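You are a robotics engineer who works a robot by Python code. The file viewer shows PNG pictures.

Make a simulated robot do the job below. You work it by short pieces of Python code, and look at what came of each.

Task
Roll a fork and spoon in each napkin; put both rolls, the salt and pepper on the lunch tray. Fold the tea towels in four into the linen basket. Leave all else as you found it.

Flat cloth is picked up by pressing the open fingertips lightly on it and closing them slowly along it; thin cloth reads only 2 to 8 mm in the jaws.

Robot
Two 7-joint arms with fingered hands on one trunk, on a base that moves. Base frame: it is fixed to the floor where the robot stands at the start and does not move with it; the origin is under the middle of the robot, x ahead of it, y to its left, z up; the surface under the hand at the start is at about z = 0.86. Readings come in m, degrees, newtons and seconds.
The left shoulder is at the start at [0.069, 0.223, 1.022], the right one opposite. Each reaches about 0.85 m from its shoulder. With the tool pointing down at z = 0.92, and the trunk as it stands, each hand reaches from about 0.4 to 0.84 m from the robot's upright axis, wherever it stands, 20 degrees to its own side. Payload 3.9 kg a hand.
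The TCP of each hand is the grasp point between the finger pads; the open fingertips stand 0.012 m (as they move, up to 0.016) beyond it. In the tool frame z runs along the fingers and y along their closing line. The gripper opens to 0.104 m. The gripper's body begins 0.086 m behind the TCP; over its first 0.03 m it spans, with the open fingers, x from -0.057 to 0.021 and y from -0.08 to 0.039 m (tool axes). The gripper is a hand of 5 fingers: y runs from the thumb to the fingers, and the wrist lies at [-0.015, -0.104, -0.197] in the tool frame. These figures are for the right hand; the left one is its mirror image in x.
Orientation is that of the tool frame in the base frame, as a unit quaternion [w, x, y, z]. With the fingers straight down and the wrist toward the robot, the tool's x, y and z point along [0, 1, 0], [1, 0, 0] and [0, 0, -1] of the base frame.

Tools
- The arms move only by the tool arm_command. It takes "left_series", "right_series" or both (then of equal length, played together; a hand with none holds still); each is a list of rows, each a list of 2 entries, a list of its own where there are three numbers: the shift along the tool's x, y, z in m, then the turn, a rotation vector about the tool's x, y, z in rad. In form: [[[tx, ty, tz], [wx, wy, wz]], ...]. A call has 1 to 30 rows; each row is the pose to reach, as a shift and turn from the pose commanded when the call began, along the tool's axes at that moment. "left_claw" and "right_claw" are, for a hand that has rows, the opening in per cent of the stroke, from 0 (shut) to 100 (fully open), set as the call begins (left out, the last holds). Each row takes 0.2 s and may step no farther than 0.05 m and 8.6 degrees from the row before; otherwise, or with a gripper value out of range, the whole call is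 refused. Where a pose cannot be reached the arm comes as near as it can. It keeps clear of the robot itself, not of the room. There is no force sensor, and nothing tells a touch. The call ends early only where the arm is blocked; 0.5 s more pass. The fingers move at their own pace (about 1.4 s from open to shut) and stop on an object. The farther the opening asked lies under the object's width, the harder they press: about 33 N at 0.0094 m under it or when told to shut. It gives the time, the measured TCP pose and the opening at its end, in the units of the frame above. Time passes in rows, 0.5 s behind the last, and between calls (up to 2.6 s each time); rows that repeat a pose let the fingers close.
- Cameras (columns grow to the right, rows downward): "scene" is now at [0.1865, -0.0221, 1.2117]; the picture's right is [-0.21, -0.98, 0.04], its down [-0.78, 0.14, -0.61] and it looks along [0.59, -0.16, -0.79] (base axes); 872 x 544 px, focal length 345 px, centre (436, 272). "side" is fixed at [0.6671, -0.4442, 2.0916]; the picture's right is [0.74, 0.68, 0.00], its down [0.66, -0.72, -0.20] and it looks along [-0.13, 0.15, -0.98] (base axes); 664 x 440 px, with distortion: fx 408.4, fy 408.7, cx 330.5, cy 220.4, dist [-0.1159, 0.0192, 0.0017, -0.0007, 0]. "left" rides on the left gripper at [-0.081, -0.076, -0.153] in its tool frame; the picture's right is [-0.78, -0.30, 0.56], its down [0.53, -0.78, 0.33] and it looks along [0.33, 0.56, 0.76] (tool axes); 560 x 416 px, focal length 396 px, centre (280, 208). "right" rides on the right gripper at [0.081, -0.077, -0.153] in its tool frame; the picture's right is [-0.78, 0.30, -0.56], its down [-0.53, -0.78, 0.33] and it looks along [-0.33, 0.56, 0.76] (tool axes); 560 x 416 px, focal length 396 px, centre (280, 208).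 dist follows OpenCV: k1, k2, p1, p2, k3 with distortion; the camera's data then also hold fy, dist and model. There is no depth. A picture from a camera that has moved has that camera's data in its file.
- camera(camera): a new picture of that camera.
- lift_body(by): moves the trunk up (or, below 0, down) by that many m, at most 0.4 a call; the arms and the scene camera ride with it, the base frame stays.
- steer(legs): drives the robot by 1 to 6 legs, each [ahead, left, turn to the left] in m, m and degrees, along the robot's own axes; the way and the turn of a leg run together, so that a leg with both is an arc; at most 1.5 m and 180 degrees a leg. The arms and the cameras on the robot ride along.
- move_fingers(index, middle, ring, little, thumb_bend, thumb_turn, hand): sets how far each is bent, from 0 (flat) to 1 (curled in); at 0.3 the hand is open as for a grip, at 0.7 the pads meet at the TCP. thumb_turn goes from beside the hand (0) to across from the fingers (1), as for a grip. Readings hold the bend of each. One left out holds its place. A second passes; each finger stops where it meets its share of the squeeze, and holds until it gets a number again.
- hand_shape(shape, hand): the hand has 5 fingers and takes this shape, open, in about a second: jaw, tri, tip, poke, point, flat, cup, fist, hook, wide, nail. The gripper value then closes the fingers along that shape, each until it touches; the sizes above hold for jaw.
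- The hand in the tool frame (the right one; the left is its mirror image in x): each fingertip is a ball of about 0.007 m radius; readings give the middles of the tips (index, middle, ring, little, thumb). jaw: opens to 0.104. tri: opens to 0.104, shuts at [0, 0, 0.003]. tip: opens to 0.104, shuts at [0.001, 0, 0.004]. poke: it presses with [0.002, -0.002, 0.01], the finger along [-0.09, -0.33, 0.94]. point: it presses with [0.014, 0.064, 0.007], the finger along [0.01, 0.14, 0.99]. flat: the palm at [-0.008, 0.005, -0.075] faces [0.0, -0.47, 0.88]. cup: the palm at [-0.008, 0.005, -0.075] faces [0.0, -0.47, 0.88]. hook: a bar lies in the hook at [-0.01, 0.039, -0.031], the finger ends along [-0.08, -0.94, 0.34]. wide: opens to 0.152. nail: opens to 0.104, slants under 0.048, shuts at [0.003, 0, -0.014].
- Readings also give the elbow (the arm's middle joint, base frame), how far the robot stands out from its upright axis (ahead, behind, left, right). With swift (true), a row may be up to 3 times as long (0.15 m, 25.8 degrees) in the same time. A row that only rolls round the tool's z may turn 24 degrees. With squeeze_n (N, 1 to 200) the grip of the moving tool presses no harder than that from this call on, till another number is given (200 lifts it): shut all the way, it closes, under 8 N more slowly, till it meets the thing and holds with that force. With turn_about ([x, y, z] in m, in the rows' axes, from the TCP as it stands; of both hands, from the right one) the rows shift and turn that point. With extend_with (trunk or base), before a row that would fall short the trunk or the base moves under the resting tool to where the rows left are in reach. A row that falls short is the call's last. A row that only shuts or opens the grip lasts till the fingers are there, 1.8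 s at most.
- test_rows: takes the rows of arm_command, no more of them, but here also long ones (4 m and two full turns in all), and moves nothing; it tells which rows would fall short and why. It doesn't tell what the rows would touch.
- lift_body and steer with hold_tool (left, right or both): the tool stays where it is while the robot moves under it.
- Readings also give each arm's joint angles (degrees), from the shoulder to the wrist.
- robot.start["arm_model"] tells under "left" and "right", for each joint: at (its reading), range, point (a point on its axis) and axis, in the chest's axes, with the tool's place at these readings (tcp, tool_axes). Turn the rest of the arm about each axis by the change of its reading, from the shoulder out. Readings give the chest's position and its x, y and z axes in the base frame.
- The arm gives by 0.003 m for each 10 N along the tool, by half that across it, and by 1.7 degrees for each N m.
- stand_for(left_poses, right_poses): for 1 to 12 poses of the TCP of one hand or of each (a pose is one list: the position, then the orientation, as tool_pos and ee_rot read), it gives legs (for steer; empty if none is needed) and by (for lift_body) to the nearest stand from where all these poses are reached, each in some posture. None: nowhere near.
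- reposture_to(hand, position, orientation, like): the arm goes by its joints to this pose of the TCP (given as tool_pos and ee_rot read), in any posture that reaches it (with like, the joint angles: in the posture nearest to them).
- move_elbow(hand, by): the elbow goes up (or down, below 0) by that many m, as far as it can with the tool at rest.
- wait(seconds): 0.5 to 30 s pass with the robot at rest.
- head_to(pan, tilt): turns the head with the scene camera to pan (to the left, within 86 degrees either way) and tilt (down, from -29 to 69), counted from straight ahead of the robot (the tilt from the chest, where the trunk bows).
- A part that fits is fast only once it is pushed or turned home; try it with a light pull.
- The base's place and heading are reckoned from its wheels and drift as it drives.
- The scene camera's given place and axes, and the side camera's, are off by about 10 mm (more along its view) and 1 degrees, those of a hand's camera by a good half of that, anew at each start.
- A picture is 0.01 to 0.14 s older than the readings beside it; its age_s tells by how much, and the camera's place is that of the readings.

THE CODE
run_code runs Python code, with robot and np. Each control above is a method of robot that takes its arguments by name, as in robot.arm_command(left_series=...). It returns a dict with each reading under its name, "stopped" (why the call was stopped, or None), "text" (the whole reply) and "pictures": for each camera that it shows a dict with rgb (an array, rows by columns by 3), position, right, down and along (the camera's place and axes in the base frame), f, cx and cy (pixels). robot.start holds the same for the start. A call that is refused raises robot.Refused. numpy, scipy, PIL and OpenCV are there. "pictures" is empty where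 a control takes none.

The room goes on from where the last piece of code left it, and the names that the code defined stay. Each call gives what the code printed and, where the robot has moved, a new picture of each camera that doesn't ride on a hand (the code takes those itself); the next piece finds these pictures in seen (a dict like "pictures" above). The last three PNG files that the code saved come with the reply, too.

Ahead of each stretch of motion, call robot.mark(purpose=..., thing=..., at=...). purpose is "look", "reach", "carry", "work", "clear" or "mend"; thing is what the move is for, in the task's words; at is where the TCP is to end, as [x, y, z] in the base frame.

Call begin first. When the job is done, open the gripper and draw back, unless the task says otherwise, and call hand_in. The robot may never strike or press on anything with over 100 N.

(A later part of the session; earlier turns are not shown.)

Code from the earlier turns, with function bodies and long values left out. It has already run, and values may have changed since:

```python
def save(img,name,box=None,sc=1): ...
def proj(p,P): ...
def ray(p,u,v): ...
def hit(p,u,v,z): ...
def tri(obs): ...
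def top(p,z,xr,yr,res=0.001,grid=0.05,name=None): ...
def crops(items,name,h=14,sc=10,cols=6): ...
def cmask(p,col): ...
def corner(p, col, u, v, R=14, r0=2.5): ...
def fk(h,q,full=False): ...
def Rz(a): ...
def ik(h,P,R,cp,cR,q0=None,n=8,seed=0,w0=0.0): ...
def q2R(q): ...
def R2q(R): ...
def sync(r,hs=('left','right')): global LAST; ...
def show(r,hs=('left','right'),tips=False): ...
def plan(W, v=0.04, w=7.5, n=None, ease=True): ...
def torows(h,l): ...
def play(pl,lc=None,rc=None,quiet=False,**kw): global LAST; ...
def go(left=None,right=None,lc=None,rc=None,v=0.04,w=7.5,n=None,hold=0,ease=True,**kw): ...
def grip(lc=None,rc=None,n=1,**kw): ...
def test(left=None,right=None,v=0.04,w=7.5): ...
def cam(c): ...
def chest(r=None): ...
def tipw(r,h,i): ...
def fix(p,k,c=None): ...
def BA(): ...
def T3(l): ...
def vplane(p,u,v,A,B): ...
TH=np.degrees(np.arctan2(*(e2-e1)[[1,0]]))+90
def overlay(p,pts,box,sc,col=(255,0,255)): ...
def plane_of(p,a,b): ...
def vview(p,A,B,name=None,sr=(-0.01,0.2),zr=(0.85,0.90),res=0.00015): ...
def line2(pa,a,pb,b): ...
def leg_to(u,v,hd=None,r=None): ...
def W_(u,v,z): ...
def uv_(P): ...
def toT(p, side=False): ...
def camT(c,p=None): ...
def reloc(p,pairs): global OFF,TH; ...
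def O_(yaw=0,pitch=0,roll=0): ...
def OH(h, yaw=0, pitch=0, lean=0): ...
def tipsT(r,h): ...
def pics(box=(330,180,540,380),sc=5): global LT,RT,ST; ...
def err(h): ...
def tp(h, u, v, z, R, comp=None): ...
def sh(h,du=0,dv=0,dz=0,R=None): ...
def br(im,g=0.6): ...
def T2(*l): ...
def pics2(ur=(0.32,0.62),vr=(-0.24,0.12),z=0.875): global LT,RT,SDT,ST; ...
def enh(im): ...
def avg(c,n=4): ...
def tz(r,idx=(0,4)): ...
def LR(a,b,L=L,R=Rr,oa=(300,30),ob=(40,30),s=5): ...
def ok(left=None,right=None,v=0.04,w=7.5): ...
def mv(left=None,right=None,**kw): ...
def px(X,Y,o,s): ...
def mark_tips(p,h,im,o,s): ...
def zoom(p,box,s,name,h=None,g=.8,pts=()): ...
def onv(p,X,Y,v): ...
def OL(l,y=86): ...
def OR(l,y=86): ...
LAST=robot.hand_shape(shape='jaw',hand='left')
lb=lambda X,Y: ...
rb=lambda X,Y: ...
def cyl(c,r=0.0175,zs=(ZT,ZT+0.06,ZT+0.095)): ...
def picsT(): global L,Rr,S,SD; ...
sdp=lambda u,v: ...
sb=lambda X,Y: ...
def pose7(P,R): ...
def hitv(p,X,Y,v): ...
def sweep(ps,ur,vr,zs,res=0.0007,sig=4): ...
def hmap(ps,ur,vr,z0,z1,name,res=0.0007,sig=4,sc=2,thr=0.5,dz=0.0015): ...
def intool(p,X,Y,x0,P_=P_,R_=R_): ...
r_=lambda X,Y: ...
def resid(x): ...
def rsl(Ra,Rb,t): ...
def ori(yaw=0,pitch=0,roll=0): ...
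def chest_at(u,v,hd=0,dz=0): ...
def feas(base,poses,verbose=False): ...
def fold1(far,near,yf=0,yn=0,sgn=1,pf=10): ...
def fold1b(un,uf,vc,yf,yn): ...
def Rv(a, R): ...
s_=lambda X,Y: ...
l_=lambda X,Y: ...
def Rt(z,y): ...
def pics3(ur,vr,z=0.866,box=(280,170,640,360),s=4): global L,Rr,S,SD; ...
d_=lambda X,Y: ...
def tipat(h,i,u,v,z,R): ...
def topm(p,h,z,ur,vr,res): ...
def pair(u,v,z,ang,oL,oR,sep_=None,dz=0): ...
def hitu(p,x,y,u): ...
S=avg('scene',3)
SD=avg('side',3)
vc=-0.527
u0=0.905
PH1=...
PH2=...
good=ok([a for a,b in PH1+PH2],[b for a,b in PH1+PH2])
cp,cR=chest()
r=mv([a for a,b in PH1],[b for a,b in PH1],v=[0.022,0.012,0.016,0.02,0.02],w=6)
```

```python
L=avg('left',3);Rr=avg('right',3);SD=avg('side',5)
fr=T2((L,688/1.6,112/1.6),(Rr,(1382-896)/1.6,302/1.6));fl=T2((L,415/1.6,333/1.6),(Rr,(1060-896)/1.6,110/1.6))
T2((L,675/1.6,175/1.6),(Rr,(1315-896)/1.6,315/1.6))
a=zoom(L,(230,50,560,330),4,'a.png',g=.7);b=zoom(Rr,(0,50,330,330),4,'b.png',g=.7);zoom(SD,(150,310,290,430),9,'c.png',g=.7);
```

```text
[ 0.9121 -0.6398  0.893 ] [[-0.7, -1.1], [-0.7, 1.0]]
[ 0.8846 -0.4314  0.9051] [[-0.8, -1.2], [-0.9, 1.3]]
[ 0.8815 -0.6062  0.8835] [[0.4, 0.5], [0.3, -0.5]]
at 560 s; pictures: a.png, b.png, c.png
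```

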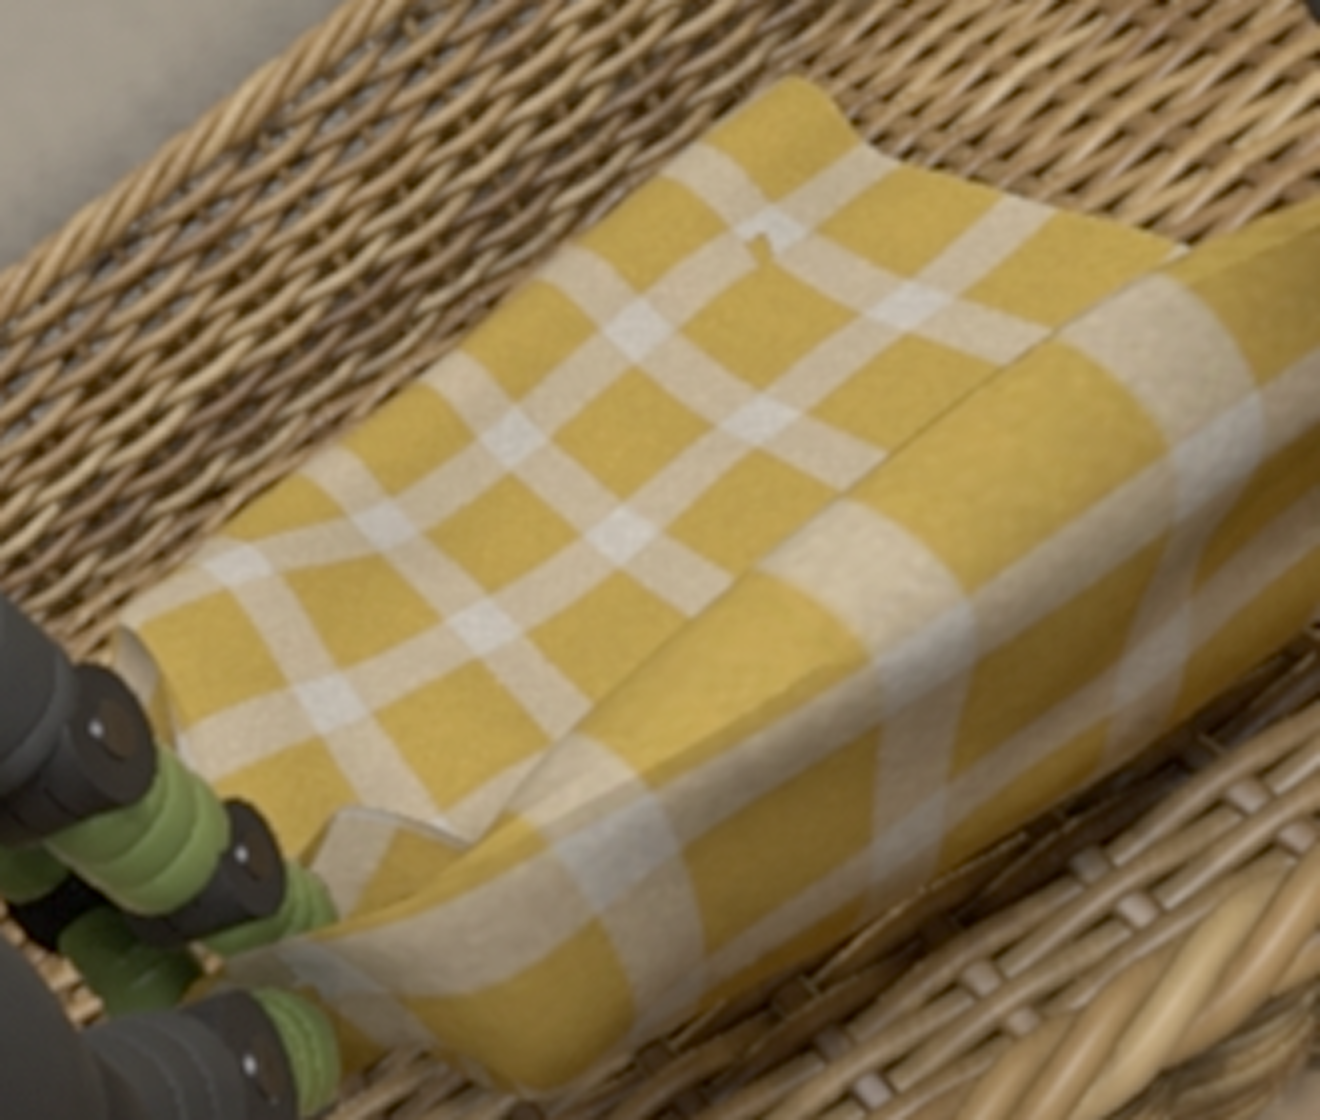

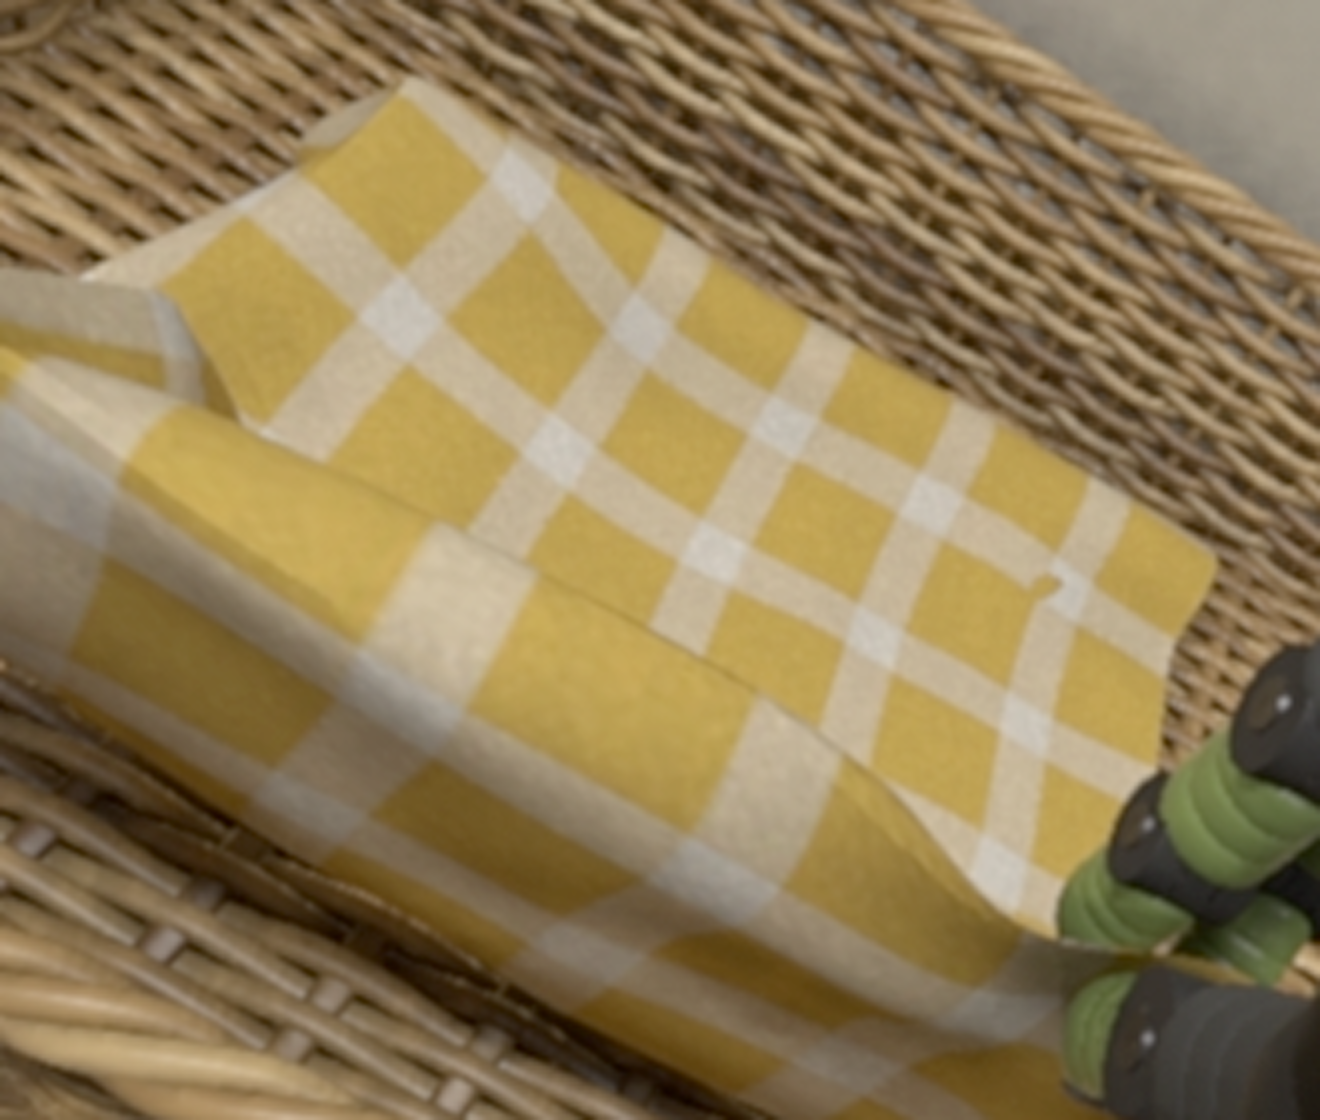

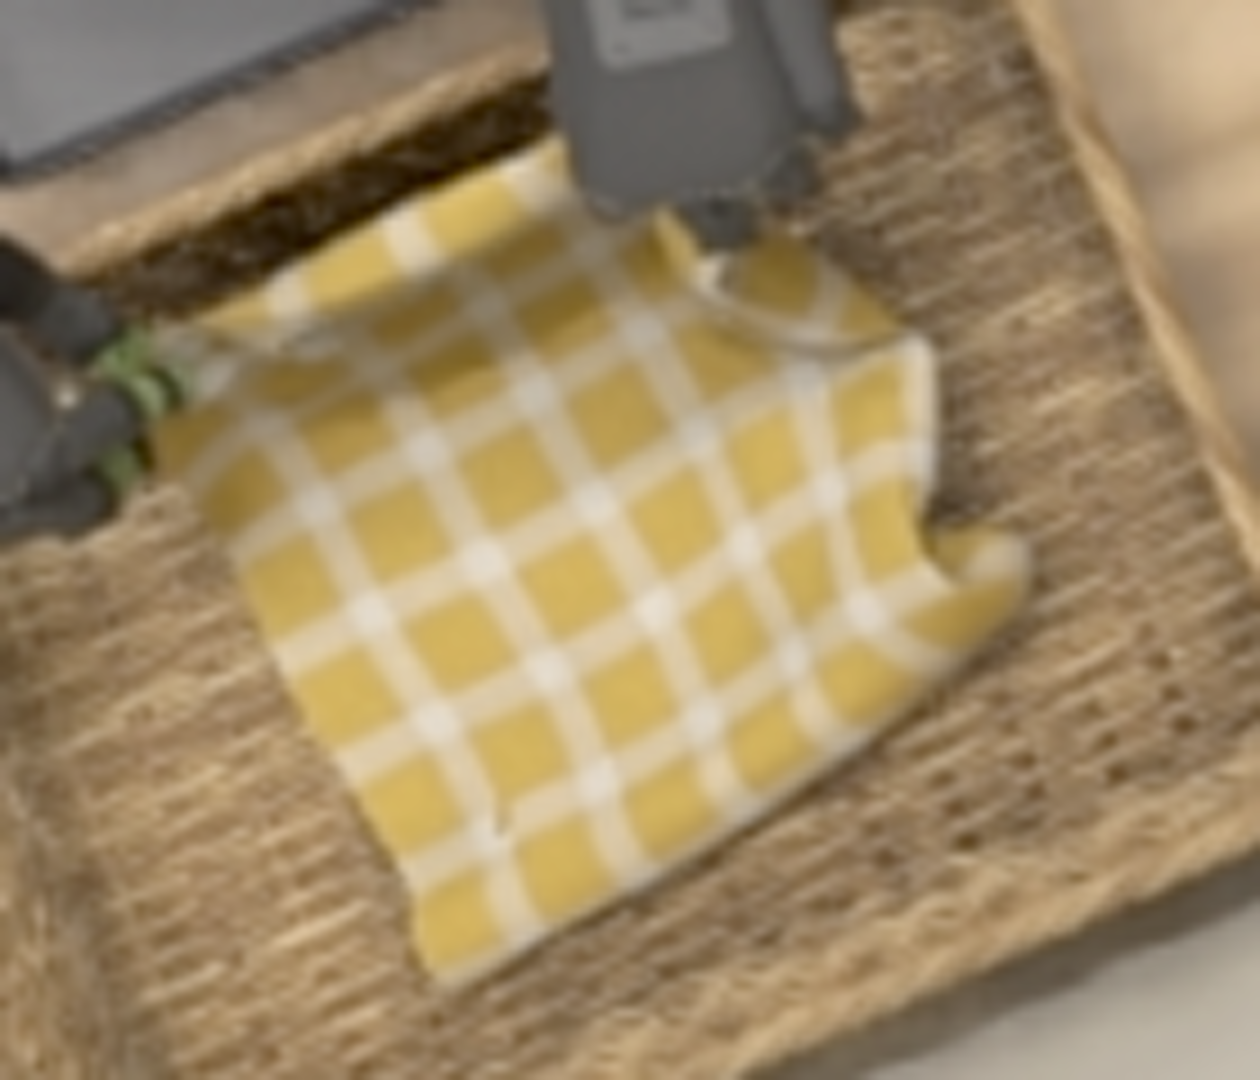

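```python
M1=[pair(0.716,vc,1.04,-90,(10,15,-8),(4,15,-8)),pair(0.722,vc,1.088,-90,(10,18,-8),(4,18,-8))]
robot.mark(purpose='mend',thing='curled end of the yellow tea towel',at=M1[-1][1][0].tolist())
r=mv([a for a,b in M1],[b for a,b in M1],v=0.016,w=6,quiet=True)
L=avg('left',2);Rr=avg('right',2);SD=avg('side',4);S=avg('scene',2)
save(br(np.hstack([L['rgb'],Rr['rgb']]),.7),'b.png',sc=1.6);zoom(SD,(130,290,300,430),8,'a.png',g=.7);zoom(S,(360,110,630,290),5,'c.png',g=.65);
```

```text
at 562 s; pictures: scene, side, b.png, a.png, c.png
```

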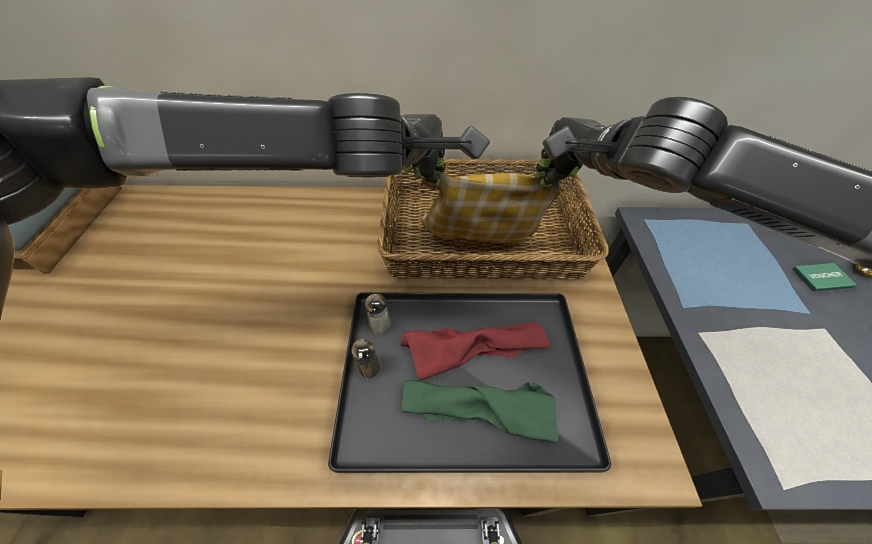

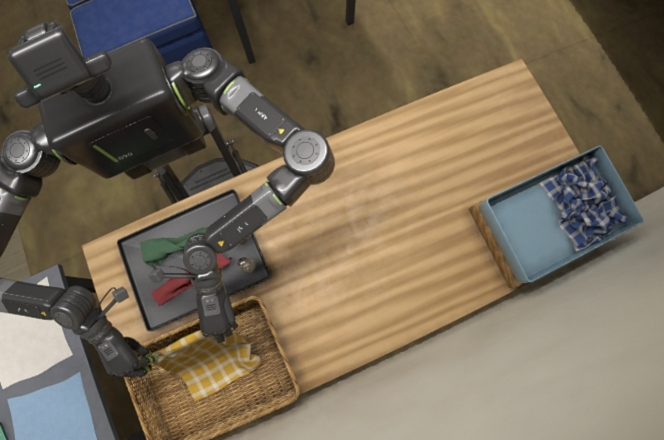

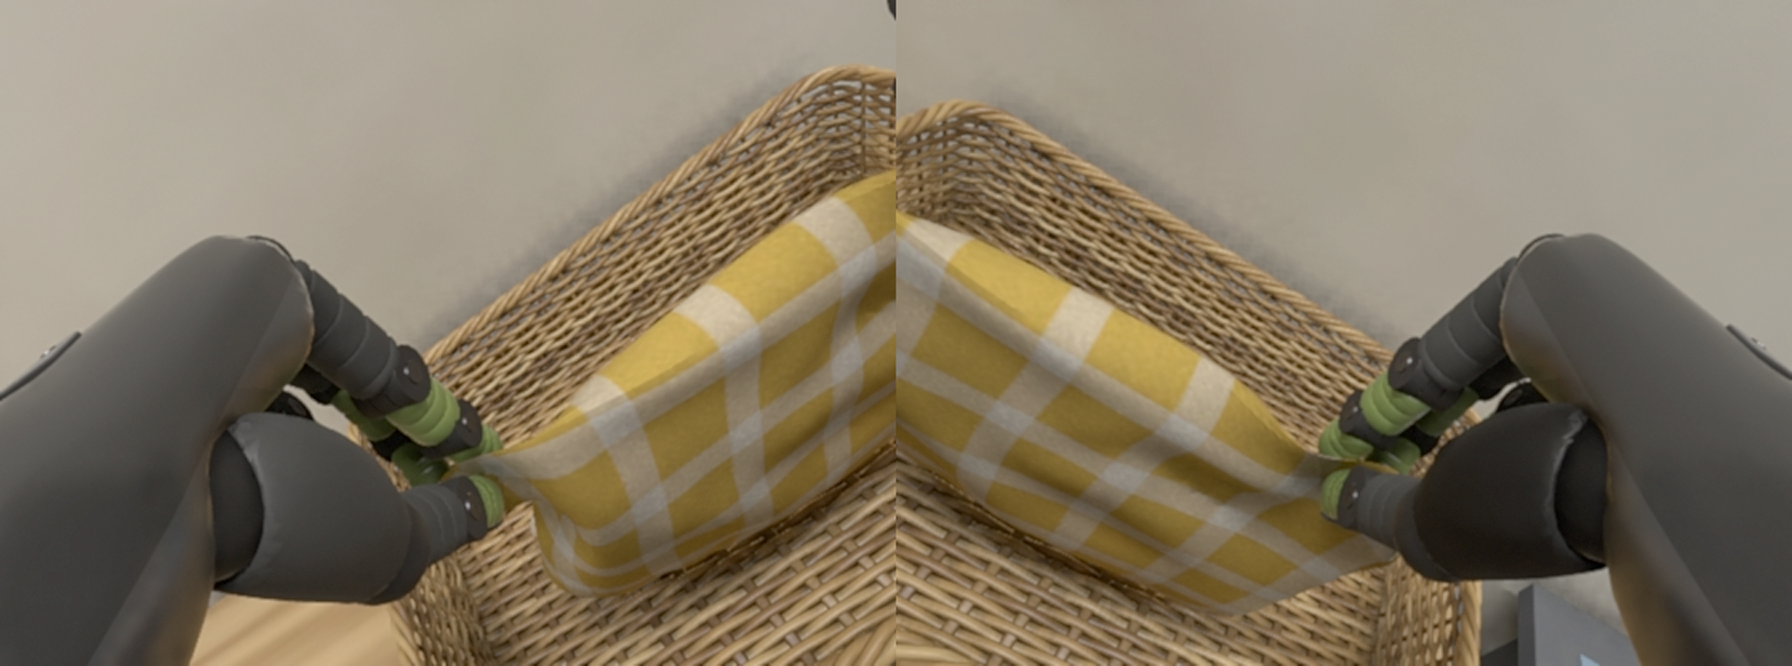

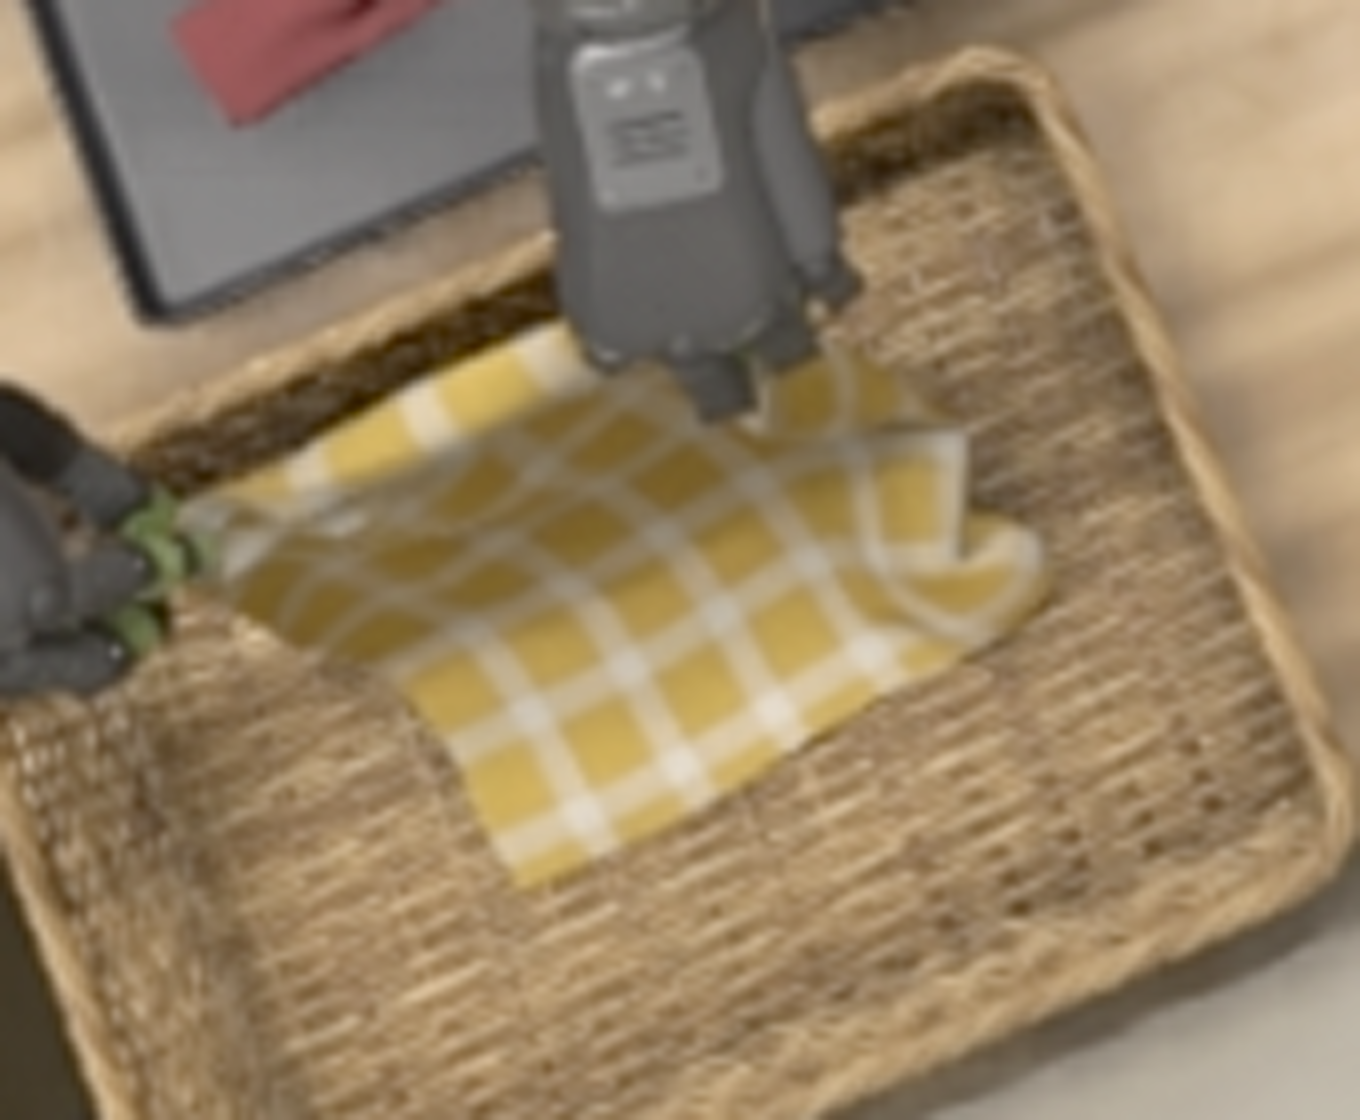

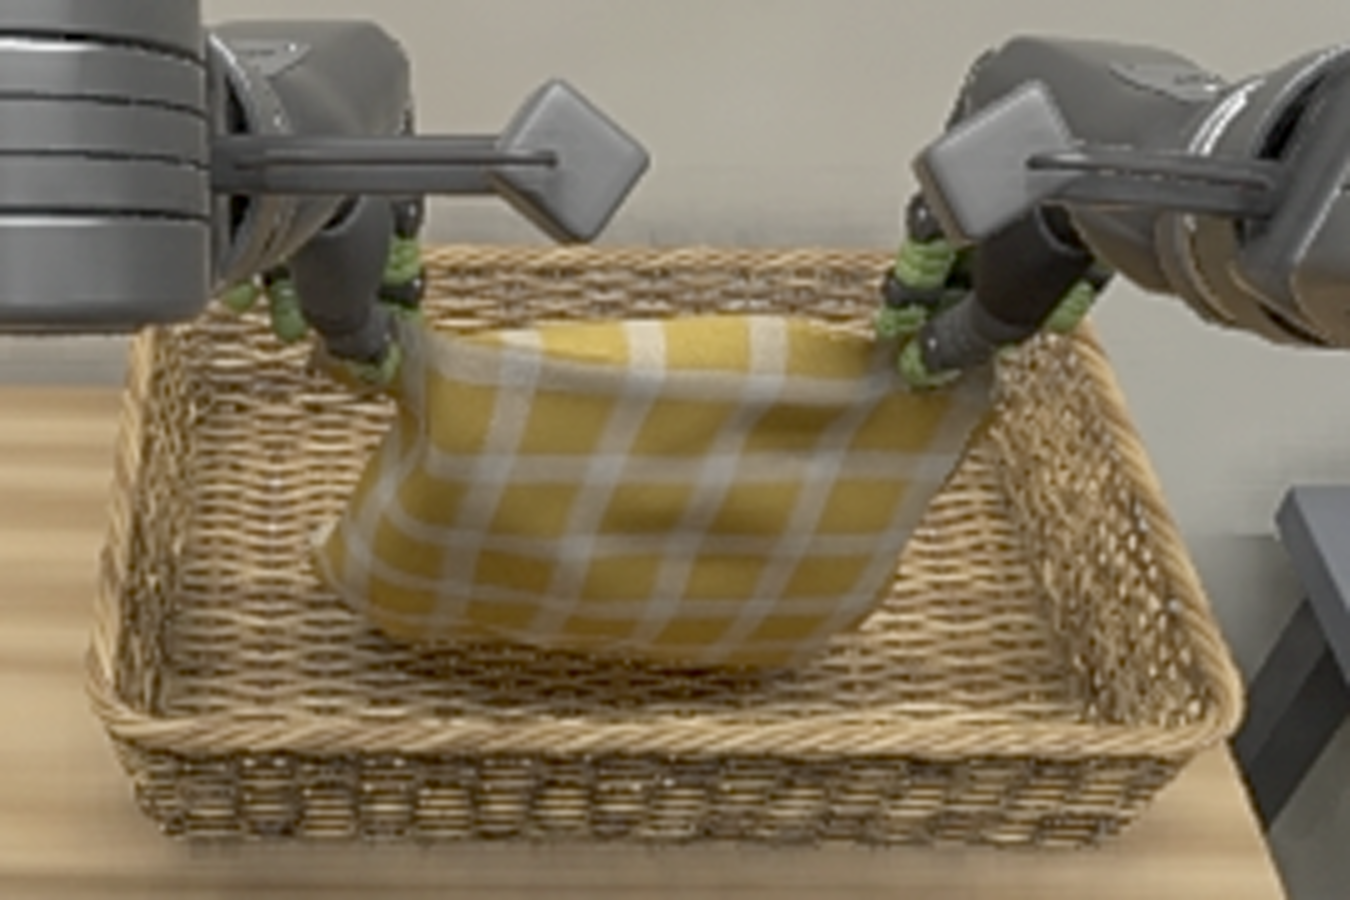

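```python
M2=[pair(0.79,vc,1.165,-90,(4,32,-10),(4,28,-10),0.177),pair(0.915,vc,1.205,-90,(-8,50,-12),(2,42,-12),0.179)]
robot.mark(purpose='mend',thing='buckled corner of the yellow tea towel',at=M2[-1][1][0].tolist())
r=mv([a for a,b in M2],[b for a,b in M2],v=0.02,w=6)
L=avg('left',2);Rr=avg('right',2);SD=avg('side',4);S=avg('scene',3)
save(br(np.hstack([L['rgb'],Rr['rgb']]),.7),'b.png',sc=1.6);zoom(SD,(130,310,300,440),8,'a.png',g=.7);zoom(S,(360,20,630,290),4.5,'c.png',g=.65);
```

```text
t 565.5 stopped None
  left pos [0.6647, -0.763, 1.2051] err mm [-1.7 -3.7  0.1] rot err 0.3 w 0.0001 bend [0.68, 0.7, 0.72, 0.72, 0.7, 1.0] q [95.0, 11.3, -98.2, 69.7, 6.3, -55.6, 102.3] elb [0.4043, -0.3567, 1.2737]
  right pos [0.5948, -0.9255, 1.2034] err mm [-0.9 -1.7 -1.6] rot err 0.2 w 0.0 bend [0.68, 0.7, 0.71, 0.72, 0.7, 1.0] q [83.8, 38.1, -74.0, 77.1, 30.3, -33.2, 61.0] elb [0.086, -0.956, 1.2233]
at 567 s; pictures: scene, side, b.png, a.png, c.png
```

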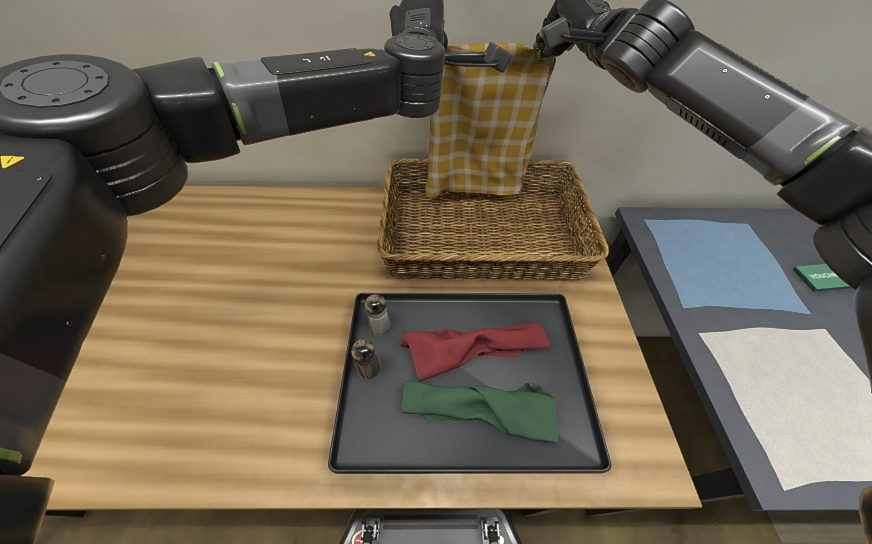

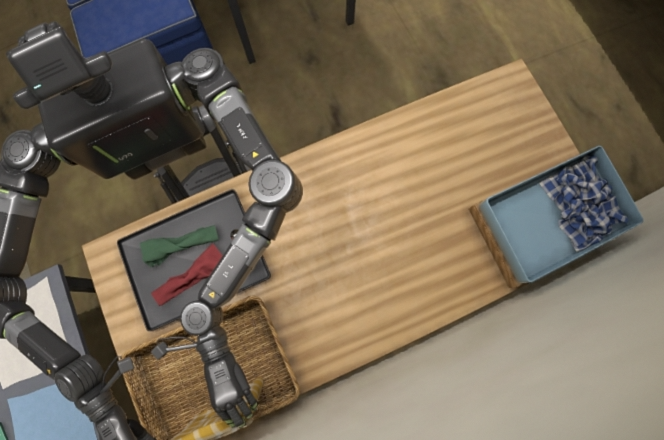

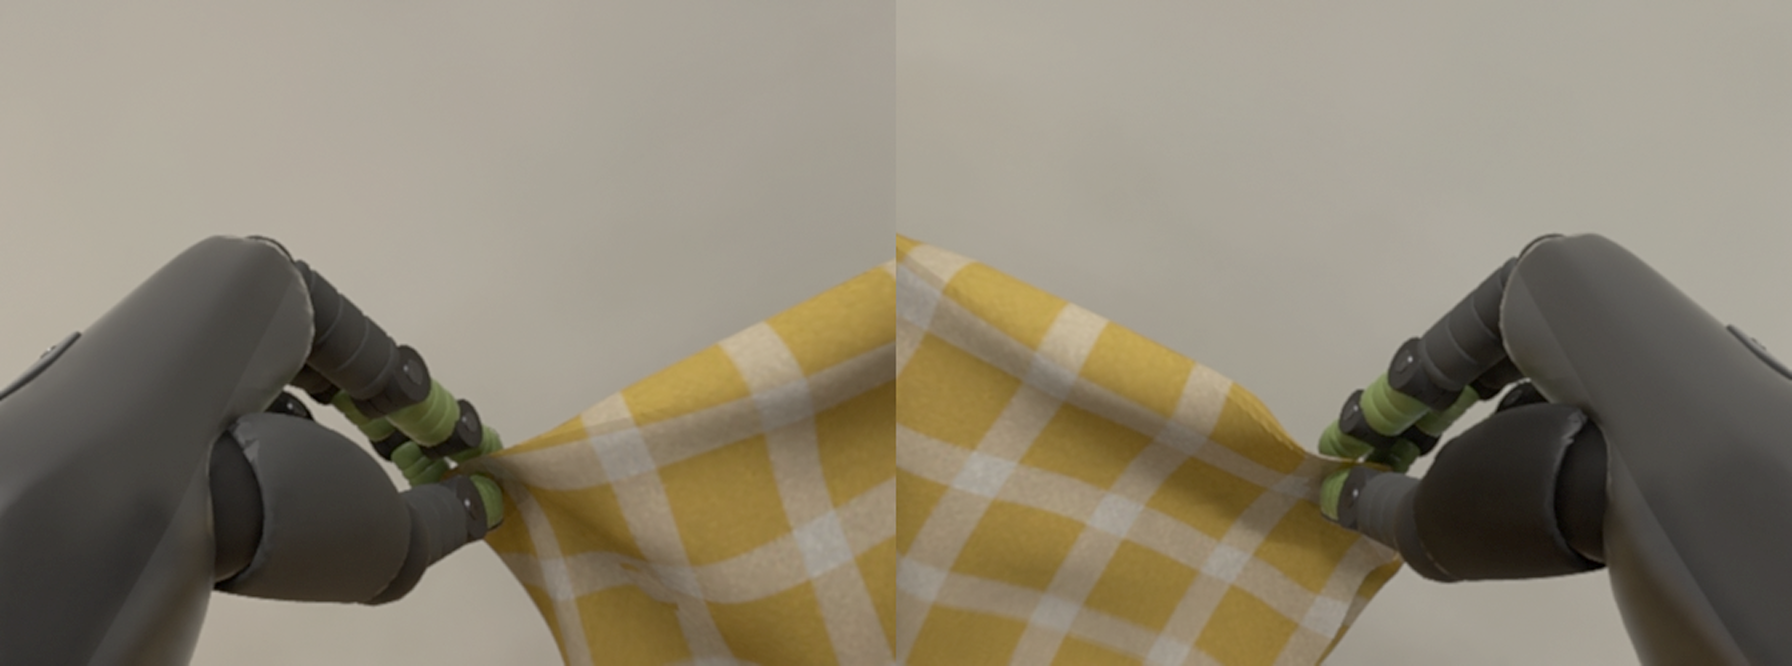

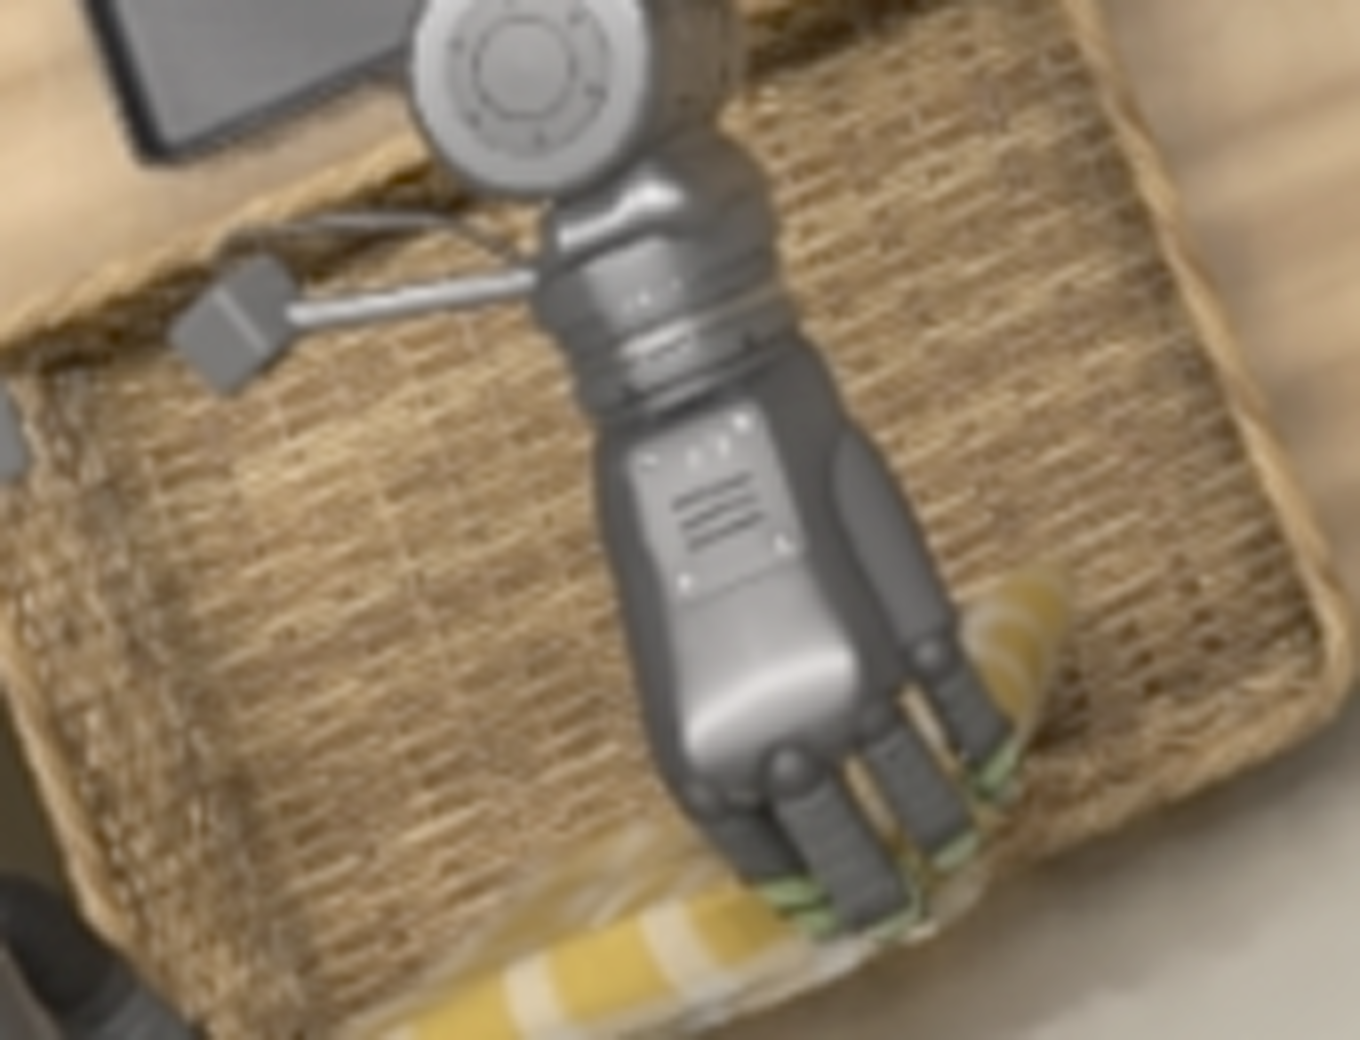

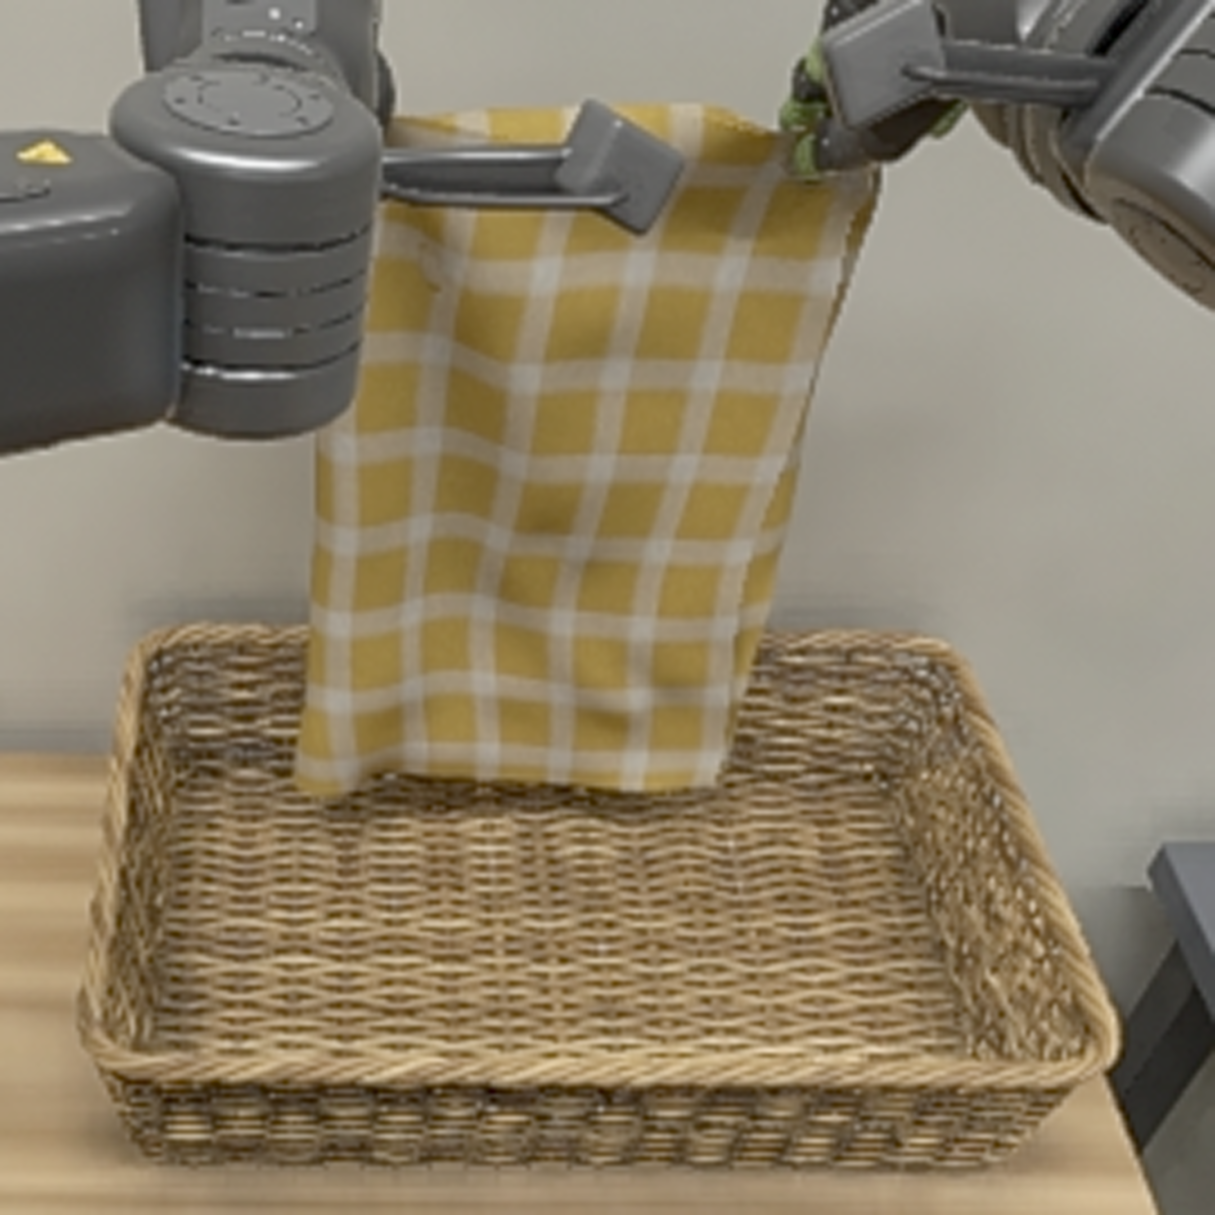

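```python
bL=T2((S,*px(297,790,(360,20),4.5)),(SD,*px(1062,572,(130,310),8)))
print([hitu(S,*px(715,787,(360,20),4.5),u).round(3) for u in(0.88,0.90,0.92)])
print([hitu(S,*px(420,775,(360,20),4.5),u).round(3) for u in(0.88,0.90,0.92)])
zoom(SD,(130,360,300,440),8,'a.png',g=.7,pts=[hitu(S,*px(715,787,(360,20),4.5),u) for u in(0.88,0.90,0.92)]+[hitu(S,*px(420,775,(360,20),4.5),u) for u in(0.88,0.90,0.92)]);
print(uv_(LAST['left_tool_pos']),uv_(LAST['right_tool_pos']))
```

```text
[ 0.8976 -0.4213  0.9026] [[-2.1, 0.7], [-1.5, 1.2]]
[array([ 0.88 , -0.636,  0.923]), array([ 0.9  , -0.643,  0.906]), array([ 0.92 , -0.649,  0.89 ])]
[array([ 0.88 , -0.488,  0.929]), array([ 0.9  , -0.489,  0.913]), array([ 0.92 , -0.491,  0.897])]
[ 0.91486109 -0.44155189  1.2051    ] [ 0.91482666 -0.61844807  1.2034    ]
at 567 s; pictures: a.png
```

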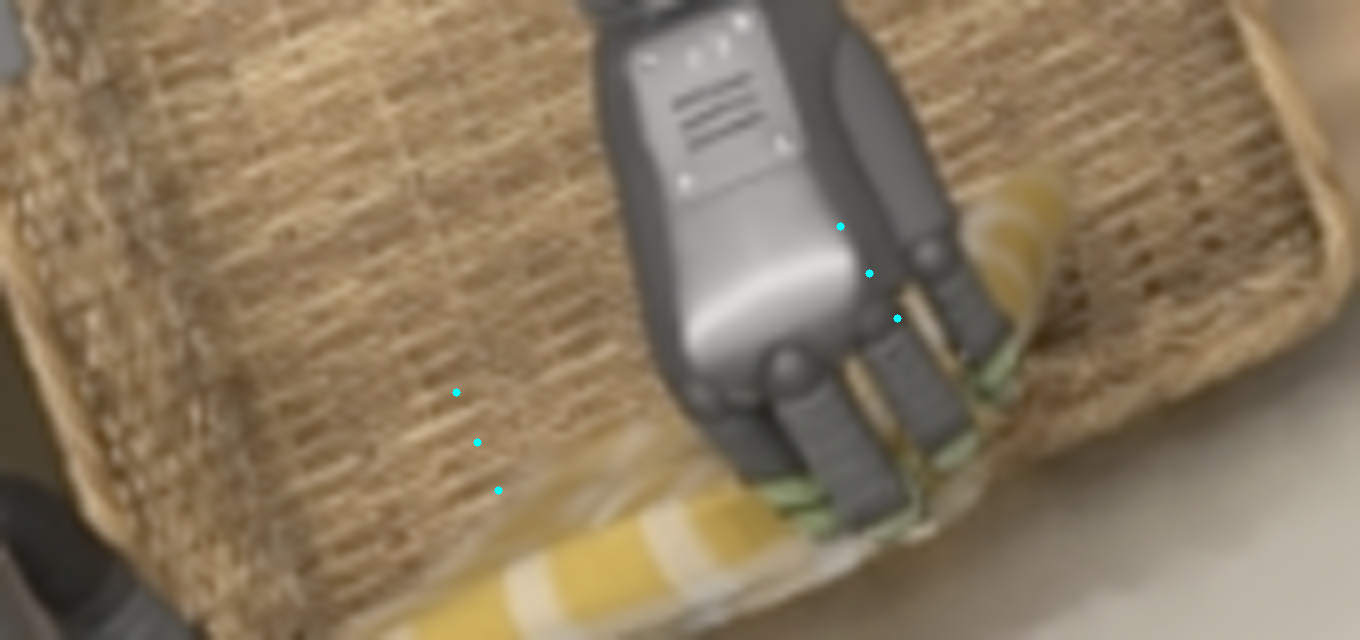

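```python
vc=-0.535;sp=0.178
PH1=[pair(0.918,vc+0.006,1.184,-90,(-8,50,-12),(2,42,-12),sp),pair(0.888,vc,1.168,-90,(-8,48,-12),(2,41,-12),sp),pair(0.85,vc,1.148,-90,(-8,45,-12),(2,38,-12),sp),pair(0.80,vc,1.112,-90,(-7,38,-12),(2,33,-11),sp),pair(0.755,vc,1.065,-90,(-6,30,-11),(2,27,-11),sp),pair(0.715,vc,1.005,-90,(-4,22,-11),(2,20,-10),sp)]
robot.mark(purpose='work',thing='yellow tea towel, second fold in the linen basket',at=PH1[-1][1][0].tolist())
r=mv([a for a,b in PH1],[b for a,b in PH1],v=[0.012,0.016,0.018,0.018,0.018,0.018],w=6)
L=avg('left',2);Rr=avg('right',2);SD=avg('side',4);S=avg('scene',2)
save(br(np.hstack([L['rgb'],Rr['rgb']]),.7),'b.png',sc=1.6);zoom(SD,(130,290,300,430),8,'a.png',g=.7);zoom(S,(360,110,630,290),5,'c.png',g=.65);
```

```text
t 571.4 stopped None
  left pos [0.4788, -0.689, 1.006] err mm [-0.5 -0.9  1. ] rot err 0.3 w 0.0001 bend [0.68, 0.7, 0.72, 0.72, 0.7, 1.0] q [84.1, 21.6, -101.6, 106.2, 18.7, -75.4, 106.7] elb [0.4136, -0.2942, 1.2099]
  right pos [0.408, -0.8542, 1.0043] err mm [-1.  -2.5 -0.7] rot err 0.4 w 0.0 bend [0.68, 0.7, 0.71, 0.72, 0.7, 1.0] q [64.2, 56.7, -76.4, 115.1, 24.1, -52.3, 75.3] elb [-0.0249, -0.9922, 1.1643]
at 572 s; pictures: scene, side, b.png, a.png, c.png
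```

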